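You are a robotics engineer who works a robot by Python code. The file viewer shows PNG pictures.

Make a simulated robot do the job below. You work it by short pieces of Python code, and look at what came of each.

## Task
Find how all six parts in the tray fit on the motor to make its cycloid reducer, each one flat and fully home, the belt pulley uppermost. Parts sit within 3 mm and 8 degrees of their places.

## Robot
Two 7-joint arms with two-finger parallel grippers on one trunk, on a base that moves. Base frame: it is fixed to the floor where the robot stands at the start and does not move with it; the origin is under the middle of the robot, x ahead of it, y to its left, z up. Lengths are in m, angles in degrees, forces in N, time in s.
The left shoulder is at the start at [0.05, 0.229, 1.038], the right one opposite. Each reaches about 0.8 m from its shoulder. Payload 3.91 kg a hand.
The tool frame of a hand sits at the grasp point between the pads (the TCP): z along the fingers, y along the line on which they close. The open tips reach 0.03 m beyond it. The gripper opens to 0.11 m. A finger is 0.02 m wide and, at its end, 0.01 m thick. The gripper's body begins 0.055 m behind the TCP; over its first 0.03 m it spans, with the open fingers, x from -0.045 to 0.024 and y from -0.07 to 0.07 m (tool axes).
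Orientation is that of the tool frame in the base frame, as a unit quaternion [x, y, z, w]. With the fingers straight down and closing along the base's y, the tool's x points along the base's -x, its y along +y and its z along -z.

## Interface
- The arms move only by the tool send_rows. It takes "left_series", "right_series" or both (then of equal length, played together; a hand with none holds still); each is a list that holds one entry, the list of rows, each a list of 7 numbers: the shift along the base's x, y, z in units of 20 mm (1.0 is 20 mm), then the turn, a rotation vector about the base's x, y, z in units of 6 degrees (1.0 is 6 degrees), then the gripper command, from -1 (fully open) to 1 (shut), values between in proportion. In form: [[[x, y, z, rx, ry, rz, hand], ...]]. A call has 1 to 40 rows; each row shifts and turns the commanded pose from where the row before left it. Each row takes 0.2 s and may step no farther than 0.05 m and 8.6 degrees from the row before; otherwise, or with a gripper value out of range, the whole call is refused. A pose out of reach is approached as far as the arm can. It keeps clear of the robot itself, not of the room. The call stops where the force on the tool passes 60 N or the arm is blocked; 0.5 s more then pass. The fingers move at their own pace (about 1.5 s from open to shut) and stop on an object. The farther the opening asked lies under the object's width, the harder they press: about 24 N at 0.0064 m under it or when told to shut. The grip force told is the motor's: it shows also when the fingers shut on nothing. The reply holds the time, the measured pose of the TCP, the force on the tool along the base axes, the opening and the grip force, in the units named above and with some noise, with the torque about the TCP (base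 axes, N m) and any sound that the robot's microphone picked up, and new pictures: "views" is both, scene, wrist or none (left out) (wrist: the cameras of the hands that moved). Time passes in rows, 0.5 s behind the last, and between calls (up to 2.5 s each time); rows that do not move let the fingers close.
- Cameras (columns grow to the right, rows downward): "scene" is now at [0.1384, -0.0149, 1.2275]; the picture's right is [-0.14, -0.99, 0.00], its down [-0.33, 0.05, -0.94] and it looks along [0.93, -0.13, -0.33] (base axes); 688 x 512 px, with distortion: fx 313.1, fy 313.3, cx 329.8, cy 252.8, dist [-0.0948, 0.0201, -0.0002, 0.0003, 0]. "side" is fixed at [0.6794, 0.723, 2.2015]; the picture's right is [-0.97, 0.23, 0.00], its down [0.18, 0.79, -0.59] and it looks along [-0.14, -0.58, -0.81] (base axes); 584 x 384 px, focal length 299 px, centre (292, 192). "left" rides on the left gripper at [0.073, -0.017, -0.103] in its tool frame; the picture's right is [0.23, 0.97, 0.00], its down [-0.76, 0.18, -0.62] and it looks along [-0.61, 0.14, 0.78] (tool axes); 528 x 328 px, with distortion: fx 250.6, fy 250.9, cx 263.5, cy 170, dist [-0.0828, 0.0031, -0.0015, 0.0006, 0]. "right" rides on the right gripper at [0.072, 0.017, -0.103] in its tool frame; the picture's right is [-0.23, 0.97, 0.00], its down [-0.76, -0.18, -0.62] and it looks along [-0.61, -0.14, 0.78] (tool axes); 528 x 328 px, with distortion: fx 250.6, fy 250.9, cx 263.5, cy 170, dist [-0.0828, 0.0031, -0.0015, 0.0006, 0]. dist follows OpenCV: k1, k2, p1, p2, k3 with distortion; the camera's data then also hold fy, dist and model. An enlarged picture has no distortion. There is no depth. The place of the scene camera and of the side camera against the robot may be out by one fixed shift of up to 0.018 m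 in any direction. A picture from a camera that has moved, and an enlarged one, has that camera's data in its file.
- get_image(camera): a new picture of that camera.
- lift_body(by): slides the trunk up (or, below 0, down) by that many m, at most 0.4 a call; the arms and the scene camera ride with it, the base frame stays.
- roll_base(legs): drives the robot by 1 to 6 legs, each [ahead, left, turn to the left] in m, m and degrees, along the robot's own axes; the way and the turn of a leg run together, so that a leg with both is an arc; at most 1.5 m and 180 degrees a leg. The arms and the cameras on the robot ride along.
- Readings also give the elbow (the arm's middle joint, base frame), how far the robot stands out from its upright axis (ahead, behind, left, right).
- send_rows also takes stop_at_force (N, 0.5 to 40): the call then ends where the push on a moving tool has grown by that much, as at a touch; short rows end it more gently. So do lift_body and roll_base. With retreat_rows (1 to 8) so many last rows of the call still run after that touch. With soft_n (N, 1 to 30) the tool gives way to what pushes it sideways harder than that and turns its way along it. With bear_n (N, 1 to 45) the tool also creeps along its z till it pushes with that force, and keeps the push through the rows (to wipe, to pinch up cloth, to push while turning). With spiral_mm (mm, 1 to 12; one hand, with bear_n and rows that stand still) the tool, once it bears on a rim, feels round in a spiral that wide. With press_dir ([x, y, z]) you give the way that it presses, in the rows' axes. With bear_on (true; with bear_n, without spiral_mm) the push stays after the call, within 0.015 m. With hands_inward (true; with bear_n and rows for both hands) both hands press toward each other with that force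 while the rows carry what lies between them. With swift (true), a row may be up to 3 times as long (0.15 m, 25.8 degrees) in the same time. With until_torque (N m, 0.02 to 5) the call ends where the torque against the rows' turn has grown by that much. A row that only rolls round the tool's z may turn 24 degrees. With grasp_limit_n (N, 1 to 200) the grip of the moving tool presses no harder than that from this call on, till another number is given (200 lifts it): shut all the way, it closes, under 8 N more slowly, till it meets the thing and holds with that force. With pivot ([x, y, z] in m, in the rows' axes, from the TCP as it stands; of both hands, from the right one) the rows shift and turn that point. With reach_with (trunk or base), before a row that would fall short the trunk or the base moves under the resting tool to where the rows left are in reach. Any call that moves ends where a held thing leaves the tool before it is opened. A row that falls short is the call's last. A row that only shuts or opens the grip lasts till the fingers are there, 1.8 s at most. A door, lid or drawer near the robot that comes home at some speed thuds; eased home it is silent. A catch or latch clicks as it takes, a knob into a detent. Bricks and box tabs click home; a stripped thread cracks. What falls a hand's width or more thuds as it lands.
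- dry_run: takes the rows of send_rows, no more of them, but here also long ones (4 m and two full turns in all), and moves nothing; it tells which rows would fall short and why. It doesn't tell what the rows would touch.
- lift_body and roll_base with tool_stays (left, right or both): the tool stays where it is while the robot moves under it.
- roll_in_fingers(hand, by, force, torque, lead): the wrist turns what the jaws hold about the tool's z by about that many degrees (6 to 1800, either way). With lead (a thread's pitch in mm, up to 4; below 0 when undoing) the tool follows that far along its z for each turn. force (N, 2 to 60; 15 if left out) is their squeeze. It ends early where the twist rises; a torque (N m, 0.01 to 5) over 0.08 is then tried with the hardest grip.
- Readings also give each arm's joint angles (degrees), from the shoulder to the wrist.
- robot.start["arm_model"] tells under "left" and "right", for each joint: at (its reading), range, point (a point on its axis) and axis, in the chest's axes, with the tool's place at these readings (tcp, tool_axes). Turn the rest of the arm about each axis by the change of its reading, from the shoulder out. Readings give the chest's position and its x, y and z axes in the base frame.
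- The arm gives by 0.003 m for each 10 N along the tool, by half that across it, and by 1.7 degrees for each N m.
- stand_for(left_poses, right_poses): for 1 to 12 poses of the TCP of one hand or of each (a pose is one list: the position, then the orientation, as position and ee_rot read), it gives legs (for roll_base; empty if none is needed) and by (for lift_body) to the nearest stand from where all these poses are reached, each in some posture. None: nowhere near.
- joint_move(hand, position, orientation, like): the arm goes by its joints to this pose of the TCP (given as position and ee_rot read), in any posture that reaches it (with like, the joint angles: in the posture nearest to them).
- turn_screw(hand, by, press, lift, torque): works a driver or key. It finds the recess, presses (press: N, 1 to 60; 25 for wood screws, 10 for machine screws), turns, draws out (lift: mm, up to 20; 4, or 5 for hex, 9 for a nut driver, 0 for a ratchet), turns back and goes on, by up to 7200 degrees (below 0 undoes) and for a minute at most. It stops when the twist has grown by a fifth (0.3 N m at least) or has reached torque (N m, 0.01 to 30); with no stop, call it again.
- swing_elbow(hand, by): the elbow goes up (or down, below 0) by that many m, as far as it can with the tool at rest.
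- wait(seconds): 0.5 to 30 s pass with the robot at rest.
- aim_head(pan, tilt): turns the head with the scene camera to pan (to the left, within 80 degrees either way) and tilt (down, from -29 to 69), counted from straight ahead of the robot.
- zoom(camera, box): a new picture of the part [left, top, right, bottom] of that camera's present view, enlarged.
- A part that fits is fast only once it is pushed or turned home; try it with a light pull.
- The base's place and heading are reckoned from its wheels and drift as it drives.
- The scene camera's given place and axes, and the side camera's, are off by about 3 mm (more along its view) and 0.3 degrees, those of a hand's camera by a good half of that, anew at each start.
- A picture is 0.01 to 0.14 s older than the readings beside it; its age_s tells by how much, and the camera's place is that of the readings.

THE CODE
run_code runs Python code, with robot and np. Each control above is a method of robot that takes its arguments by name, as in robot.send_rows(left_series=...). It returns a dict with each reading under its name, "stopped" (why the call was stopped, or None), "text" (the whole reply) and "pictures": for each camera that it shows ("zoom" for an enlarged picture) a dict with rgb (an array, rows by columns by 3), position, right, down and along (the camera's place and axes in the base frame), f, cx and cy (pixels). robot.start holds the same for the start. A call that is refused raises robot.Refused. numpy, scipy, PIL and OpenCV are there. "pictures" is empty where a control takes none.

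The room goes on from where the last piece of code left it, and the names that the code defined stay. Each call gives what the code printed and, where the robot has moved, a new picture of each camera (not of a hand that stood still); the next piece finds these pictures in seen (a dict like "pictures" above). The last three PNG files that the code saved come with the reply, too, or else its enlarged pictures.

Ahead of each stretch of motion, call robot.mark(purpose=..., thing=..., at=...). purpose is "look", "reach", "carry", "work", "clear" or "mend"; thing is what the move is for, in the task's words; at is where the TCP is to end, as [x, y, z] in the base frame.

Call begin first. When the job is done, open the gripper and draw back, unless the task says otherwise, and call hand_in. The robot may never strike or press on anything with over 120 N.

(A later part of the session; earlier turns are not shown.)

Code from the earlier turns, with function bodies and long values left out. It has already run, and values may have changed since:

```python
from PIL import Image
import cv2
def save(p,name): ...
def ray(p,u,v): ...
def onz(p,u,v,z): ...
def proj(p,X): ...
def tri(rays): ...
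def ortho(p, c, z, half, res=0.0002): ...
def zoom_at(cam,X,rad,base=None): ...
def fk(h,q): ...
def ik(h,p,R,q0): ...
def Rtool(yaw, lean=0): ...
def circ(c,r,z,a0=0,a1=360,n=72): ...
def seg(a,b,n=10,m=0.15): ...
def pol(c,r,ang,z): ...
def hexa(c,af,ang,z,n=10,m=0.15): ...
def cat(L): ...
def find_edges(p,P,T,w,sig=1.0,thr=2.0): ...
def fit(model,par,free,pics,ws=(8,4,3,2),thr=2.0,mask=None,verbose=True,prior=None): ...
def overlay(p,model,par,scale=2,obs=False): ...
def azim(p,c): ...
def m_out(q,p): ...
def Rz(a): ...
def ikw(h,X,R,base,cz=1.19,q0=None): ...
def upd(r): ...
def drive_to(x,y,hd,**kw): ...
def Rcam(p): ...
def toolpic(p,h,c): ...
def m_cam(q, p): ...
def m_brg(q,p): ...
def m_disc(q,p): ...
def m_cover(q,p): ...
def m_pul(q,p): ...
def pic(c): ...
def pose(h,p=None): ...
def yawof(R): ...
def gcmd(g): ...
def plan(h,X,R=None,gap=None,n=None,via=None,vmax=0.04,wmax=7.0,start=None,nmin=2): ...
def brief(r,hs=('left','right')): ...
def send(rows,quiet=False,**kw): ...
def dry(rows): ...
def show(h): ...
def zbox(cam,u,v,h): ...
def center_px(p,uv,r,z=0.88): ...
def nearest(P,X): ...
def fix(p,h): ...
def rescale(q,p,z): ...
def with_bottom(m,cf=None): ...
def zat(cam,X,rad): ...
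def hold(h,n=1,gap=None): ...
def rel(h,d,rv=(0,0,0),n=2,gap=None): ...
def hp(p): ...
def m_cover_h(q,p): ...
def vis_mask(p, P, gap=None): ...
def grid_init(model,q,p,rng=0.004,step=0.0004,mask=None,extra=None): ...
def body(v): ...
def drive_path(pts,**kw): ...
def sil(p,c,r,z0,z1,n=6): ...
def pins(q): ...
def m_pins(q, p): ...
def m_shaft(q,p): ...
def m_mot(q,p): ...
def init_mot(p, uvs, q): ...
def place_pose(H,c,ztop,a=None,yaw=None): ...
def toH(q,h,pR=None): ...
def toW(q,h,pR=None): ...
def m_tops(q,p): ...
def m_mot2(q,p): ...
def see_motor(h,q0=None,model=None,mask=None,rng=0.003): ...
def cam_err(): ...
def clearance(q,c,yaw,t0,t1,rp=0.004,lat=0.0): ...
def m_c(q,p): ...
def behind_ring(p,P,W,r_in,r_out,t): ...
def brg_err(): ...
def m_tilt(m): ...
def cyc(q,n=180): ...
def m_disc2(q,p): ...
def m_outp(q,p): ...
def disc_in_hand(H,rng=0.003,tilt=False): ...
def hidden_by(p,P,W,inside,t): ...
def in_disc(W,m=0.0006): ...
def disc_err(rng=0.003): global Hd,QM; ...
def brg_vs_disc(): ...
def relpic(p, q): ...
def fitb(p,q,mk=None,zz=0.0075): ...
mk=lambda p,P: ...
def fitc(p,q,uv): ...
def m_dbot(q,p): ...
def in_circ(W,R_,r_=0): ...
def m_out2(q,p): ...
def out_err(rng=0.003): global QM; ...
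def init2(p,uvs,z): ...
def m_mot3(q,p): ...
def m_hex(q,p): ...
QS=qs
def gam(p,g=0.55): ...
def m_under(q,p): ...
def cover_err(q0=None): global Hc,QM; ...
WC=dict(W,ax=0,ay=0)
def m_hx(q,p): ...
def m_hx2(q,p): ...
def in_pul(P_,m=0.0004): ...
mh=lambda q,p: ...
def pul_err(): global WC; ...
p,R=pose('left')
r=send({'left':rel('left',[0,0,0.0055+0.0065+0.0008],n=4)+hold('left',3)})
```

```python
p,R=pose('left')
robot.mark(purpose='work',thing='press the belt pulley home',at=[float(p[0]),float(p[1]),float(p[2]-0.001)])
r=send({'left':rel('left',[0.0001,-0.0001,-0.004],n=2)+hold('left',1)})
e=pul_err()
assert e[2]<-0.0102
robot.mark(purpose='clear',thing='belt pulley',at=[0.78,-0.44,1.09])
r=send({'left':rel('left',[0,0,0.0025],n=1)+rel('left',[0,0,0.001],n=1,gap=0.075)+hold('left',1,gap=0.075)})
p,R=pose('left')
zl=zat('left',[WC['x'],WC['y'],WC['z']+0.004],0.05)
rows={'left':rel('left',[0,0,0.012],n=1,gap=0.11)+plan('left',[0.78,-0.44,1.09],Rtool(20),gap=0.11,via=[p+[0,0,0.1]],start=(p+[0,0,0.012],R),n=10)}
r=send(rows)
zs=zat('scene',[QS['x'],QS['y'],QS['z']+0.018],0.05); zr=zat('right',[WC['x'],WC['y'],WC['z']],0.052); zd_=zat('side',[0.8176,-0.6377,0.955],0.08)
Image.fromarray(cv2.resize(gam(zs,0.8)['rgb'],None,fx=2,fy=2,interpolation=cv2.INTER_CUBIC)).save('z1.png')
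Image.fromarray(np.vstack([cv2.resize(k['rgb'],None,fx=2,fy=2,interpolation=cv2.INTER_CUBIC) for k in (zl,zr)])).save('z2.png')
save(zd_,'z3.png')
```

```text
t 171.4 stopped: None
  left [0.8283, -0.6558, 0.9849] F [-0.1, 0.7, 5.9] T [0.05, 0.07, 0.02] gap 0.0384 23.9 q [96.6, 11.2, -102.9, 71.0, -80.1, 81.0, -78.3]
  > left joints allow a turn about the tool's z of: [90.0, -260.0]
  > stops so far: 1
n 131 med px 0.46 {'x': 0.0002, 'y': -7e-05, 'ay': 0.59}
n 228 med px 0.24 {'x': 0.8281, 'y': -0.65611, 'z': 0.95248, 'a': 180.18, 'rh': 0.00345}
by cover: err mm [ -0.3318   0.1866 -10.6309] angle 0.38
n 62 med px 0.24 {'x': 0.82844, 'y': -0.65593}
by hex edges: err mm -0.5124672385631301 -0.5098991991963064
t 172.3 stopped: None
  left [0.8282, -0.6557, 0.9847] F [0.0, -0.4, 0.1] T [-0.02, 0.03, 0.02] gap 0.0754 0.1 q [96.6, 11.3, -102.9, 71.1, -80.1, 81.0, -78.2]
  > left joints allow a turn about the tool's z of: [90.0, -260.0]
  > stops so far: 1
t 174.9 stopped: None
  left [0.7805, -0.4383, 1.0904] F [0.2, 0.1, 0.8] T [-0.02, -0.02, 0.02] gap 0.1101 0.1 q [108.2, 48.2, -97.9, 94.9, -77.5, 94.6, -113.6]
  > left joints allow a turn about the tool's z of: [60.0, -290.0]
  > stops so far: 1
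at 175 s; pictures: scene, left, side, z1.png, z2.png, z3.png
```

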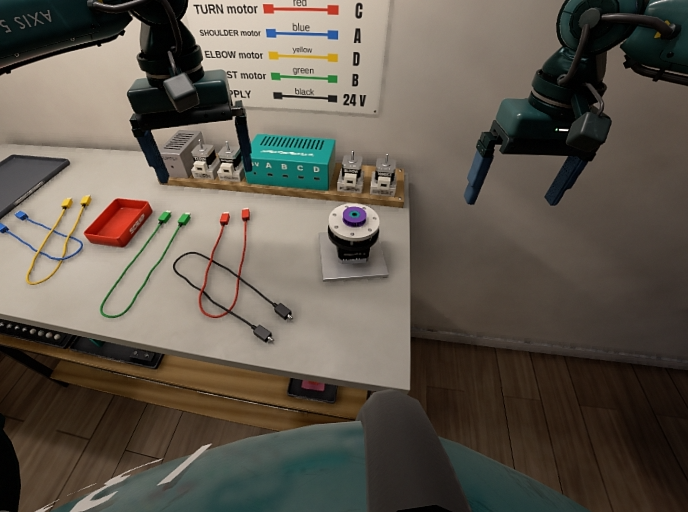

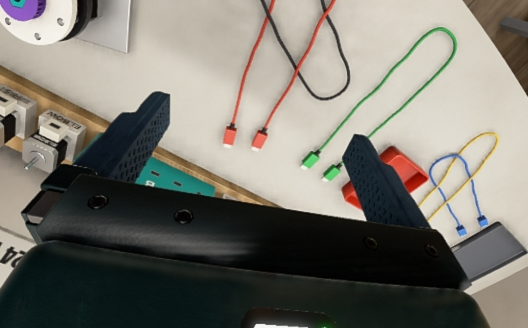

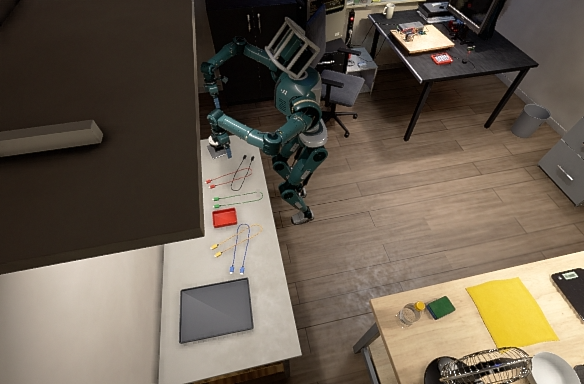

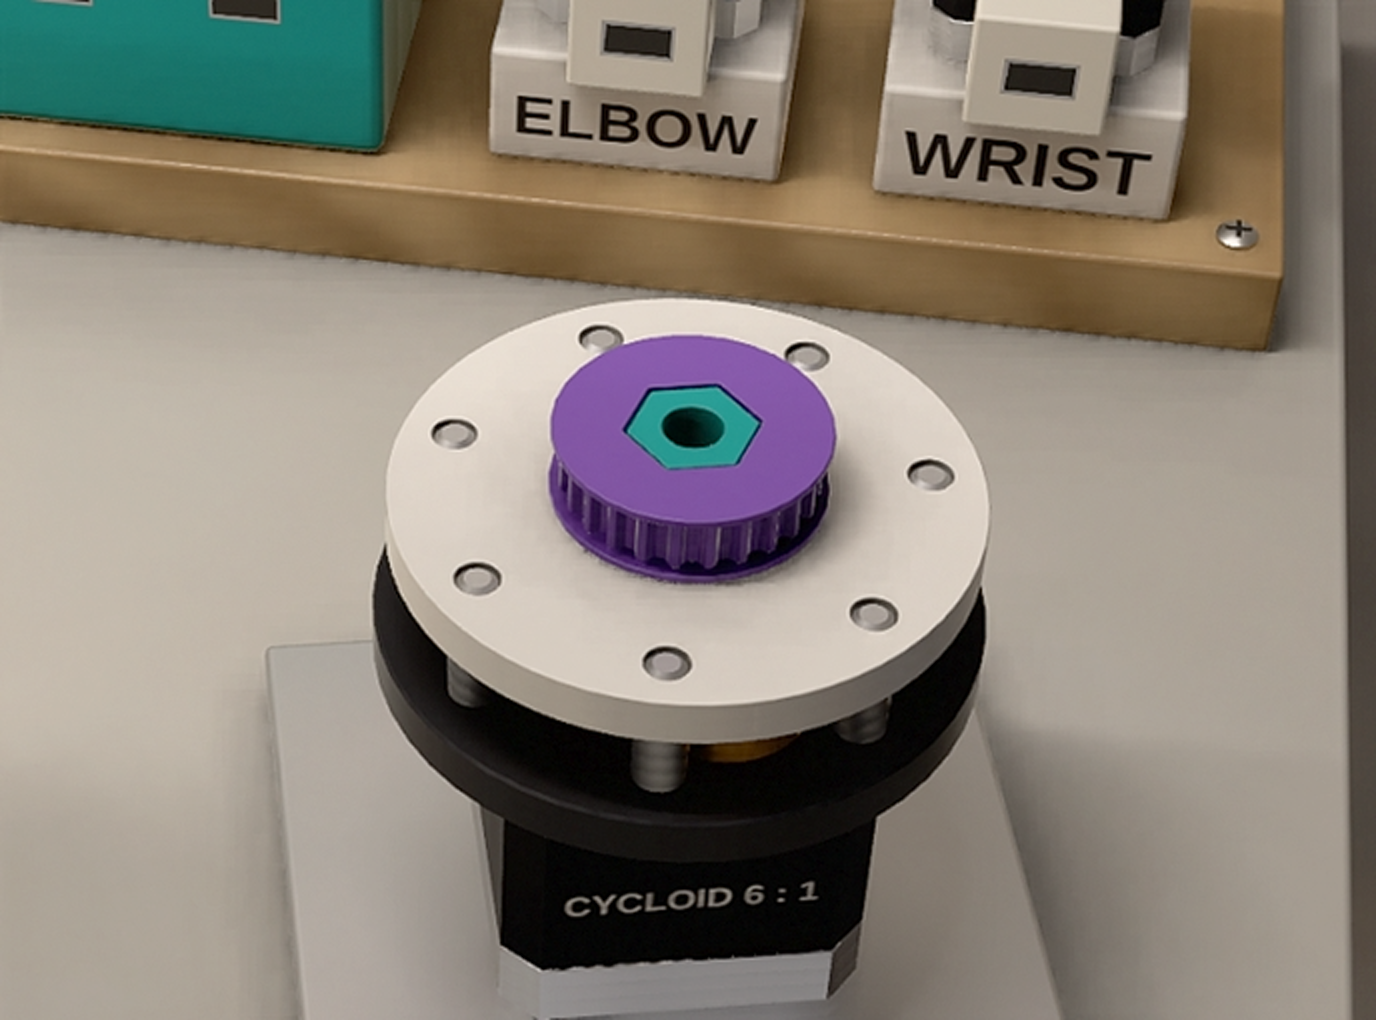

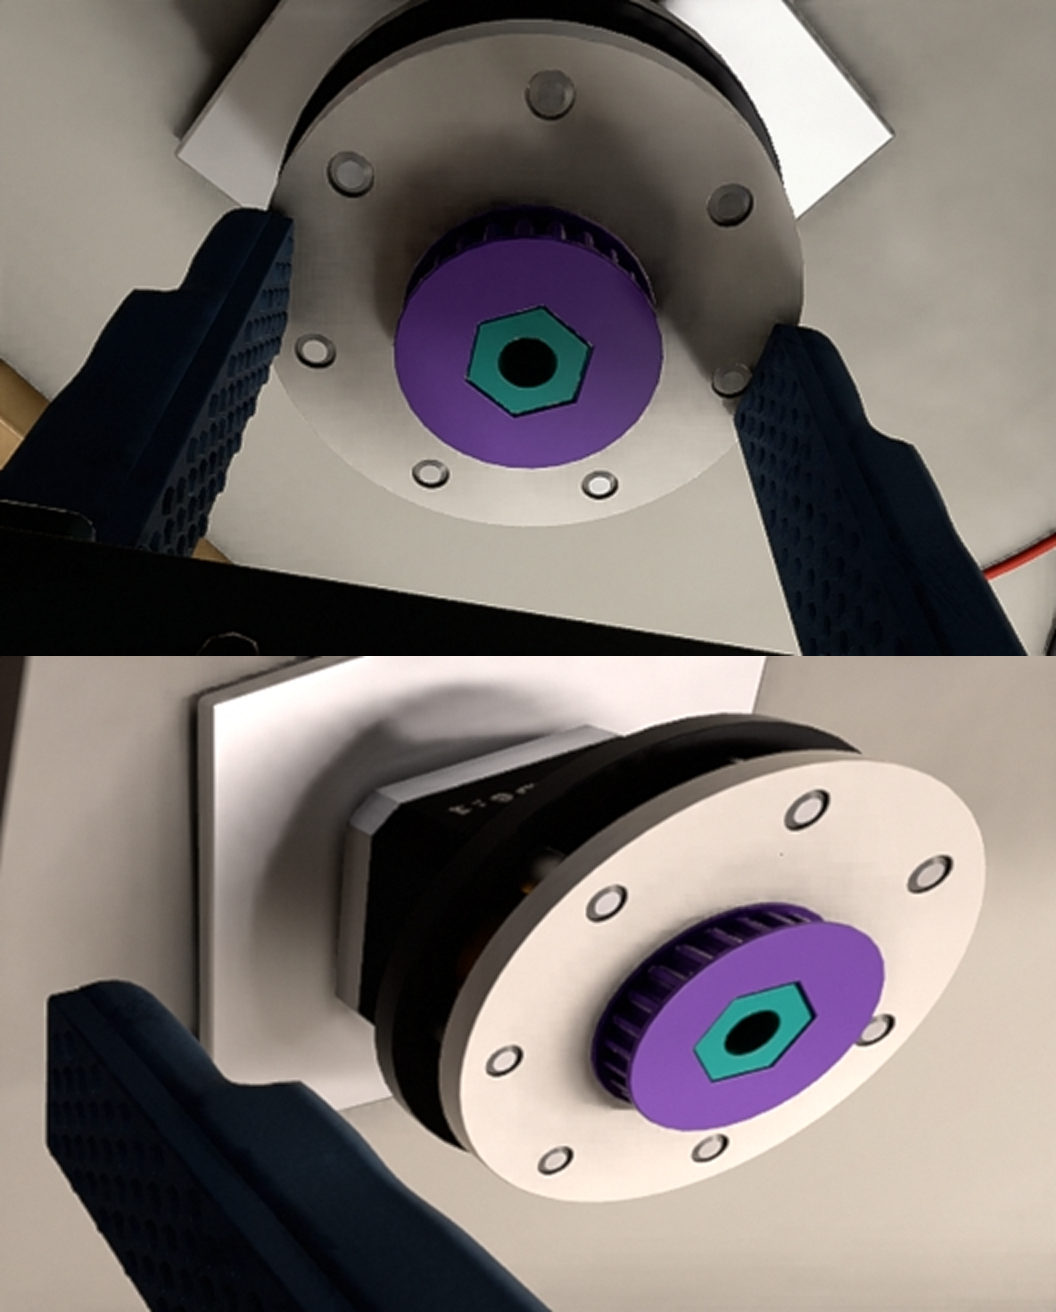

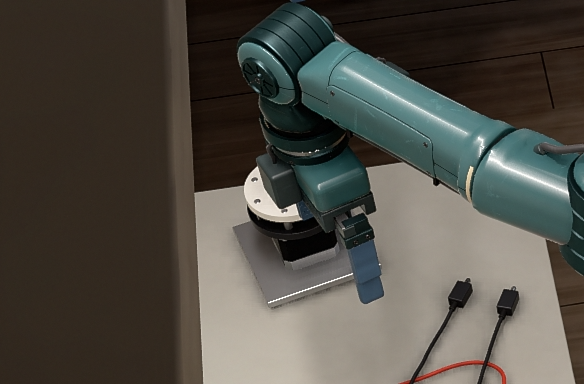

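```python
from PIL import Image
for c in ["scene","left","right"]:
    r = robot.get_image(camera=c)
    p = r["pictures"][c]
    Image.fromarray(p["rgb"]).resize((p["rgb"].shape[1]*2,p["rgb"].shape[0]*2),Image.LANCZOS).save(f"final_{c}.png")
print(r["text"][:1500])
```

```text
taken
at 175 s; pictures: final_scene.png, final_left.png, final_right.png
```

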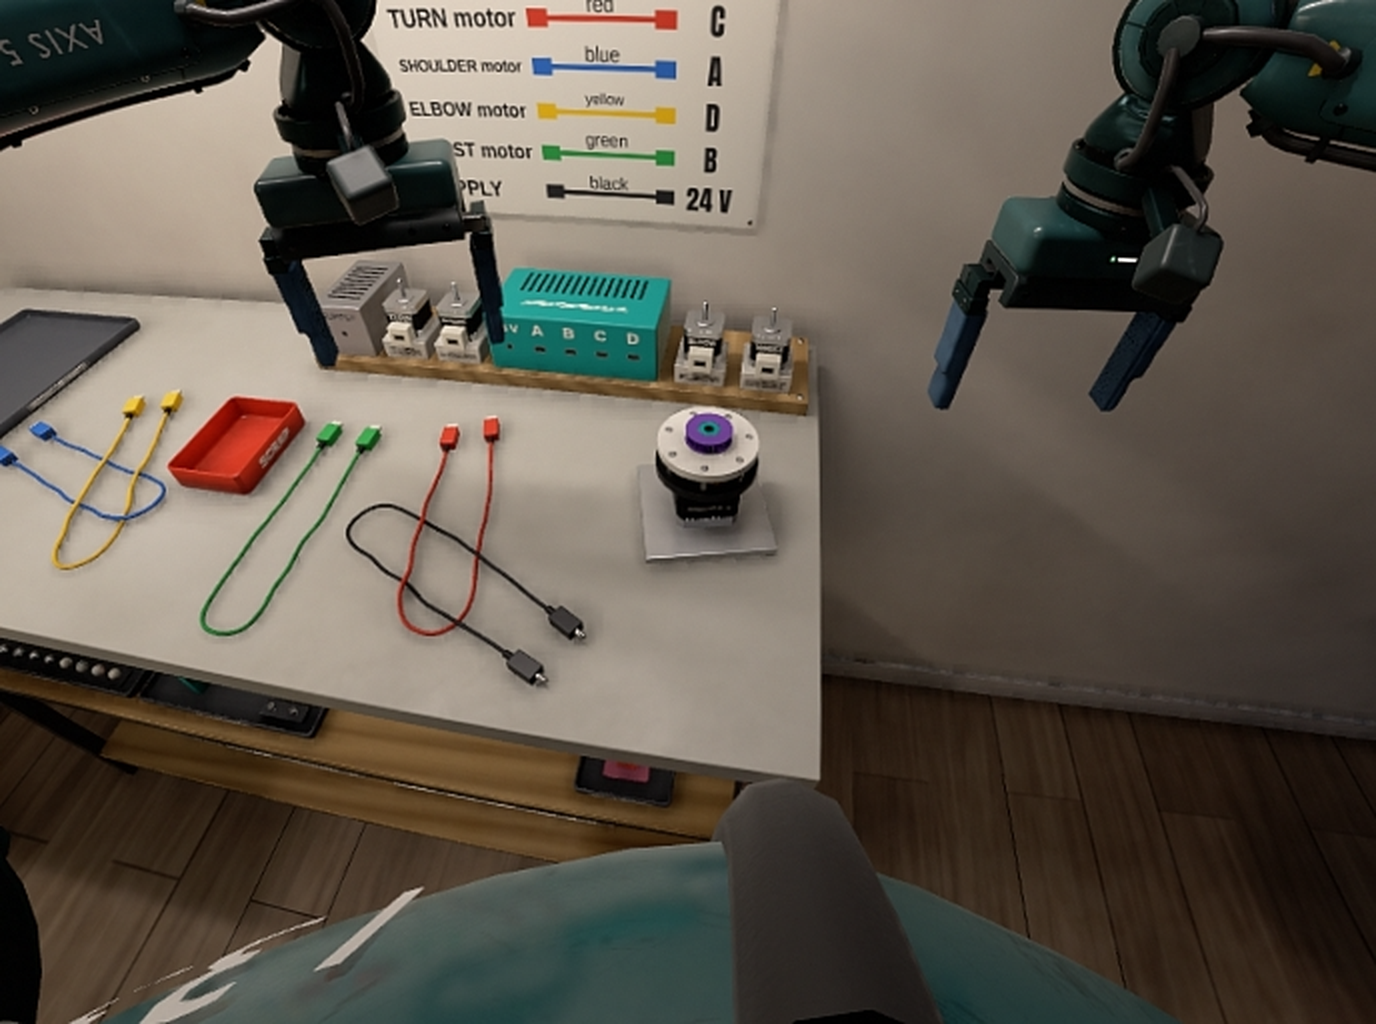

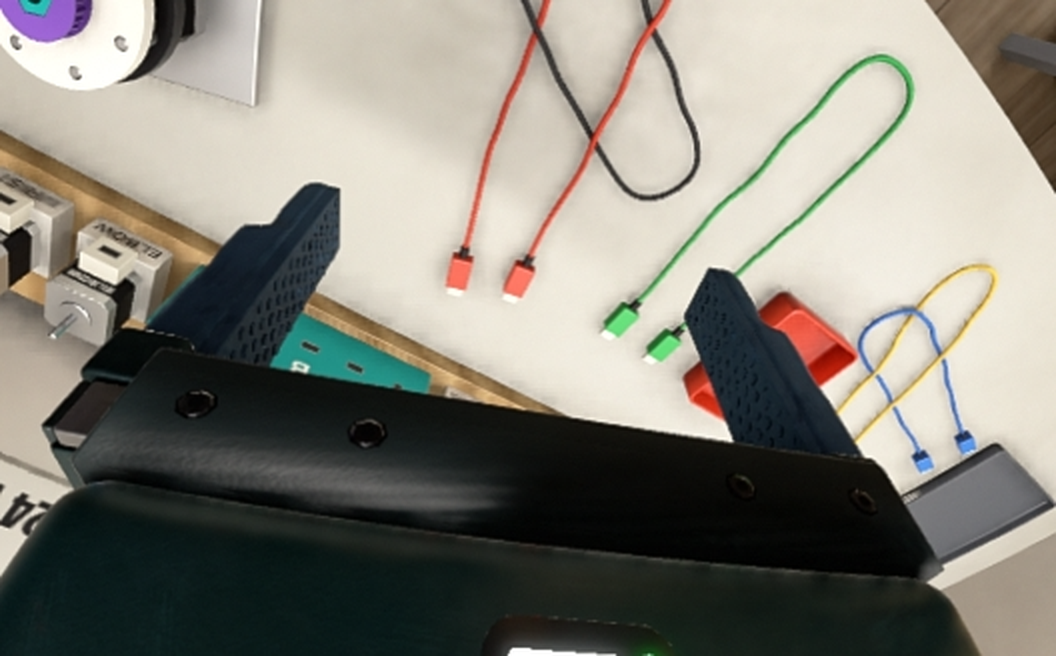

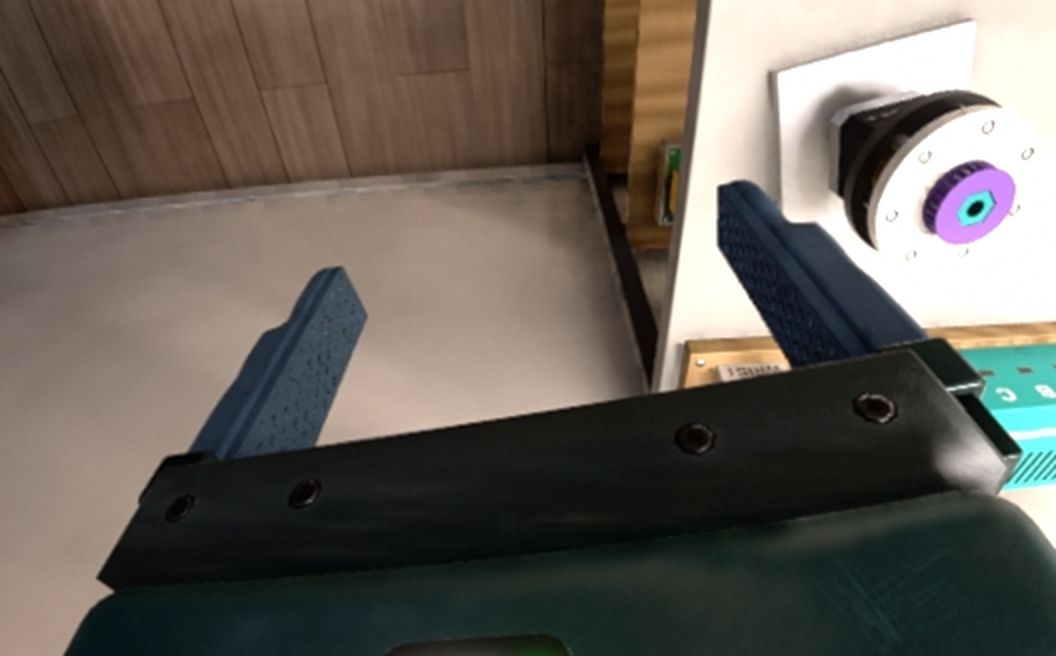

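Request:
hand_in()

```text
Handed in.
```

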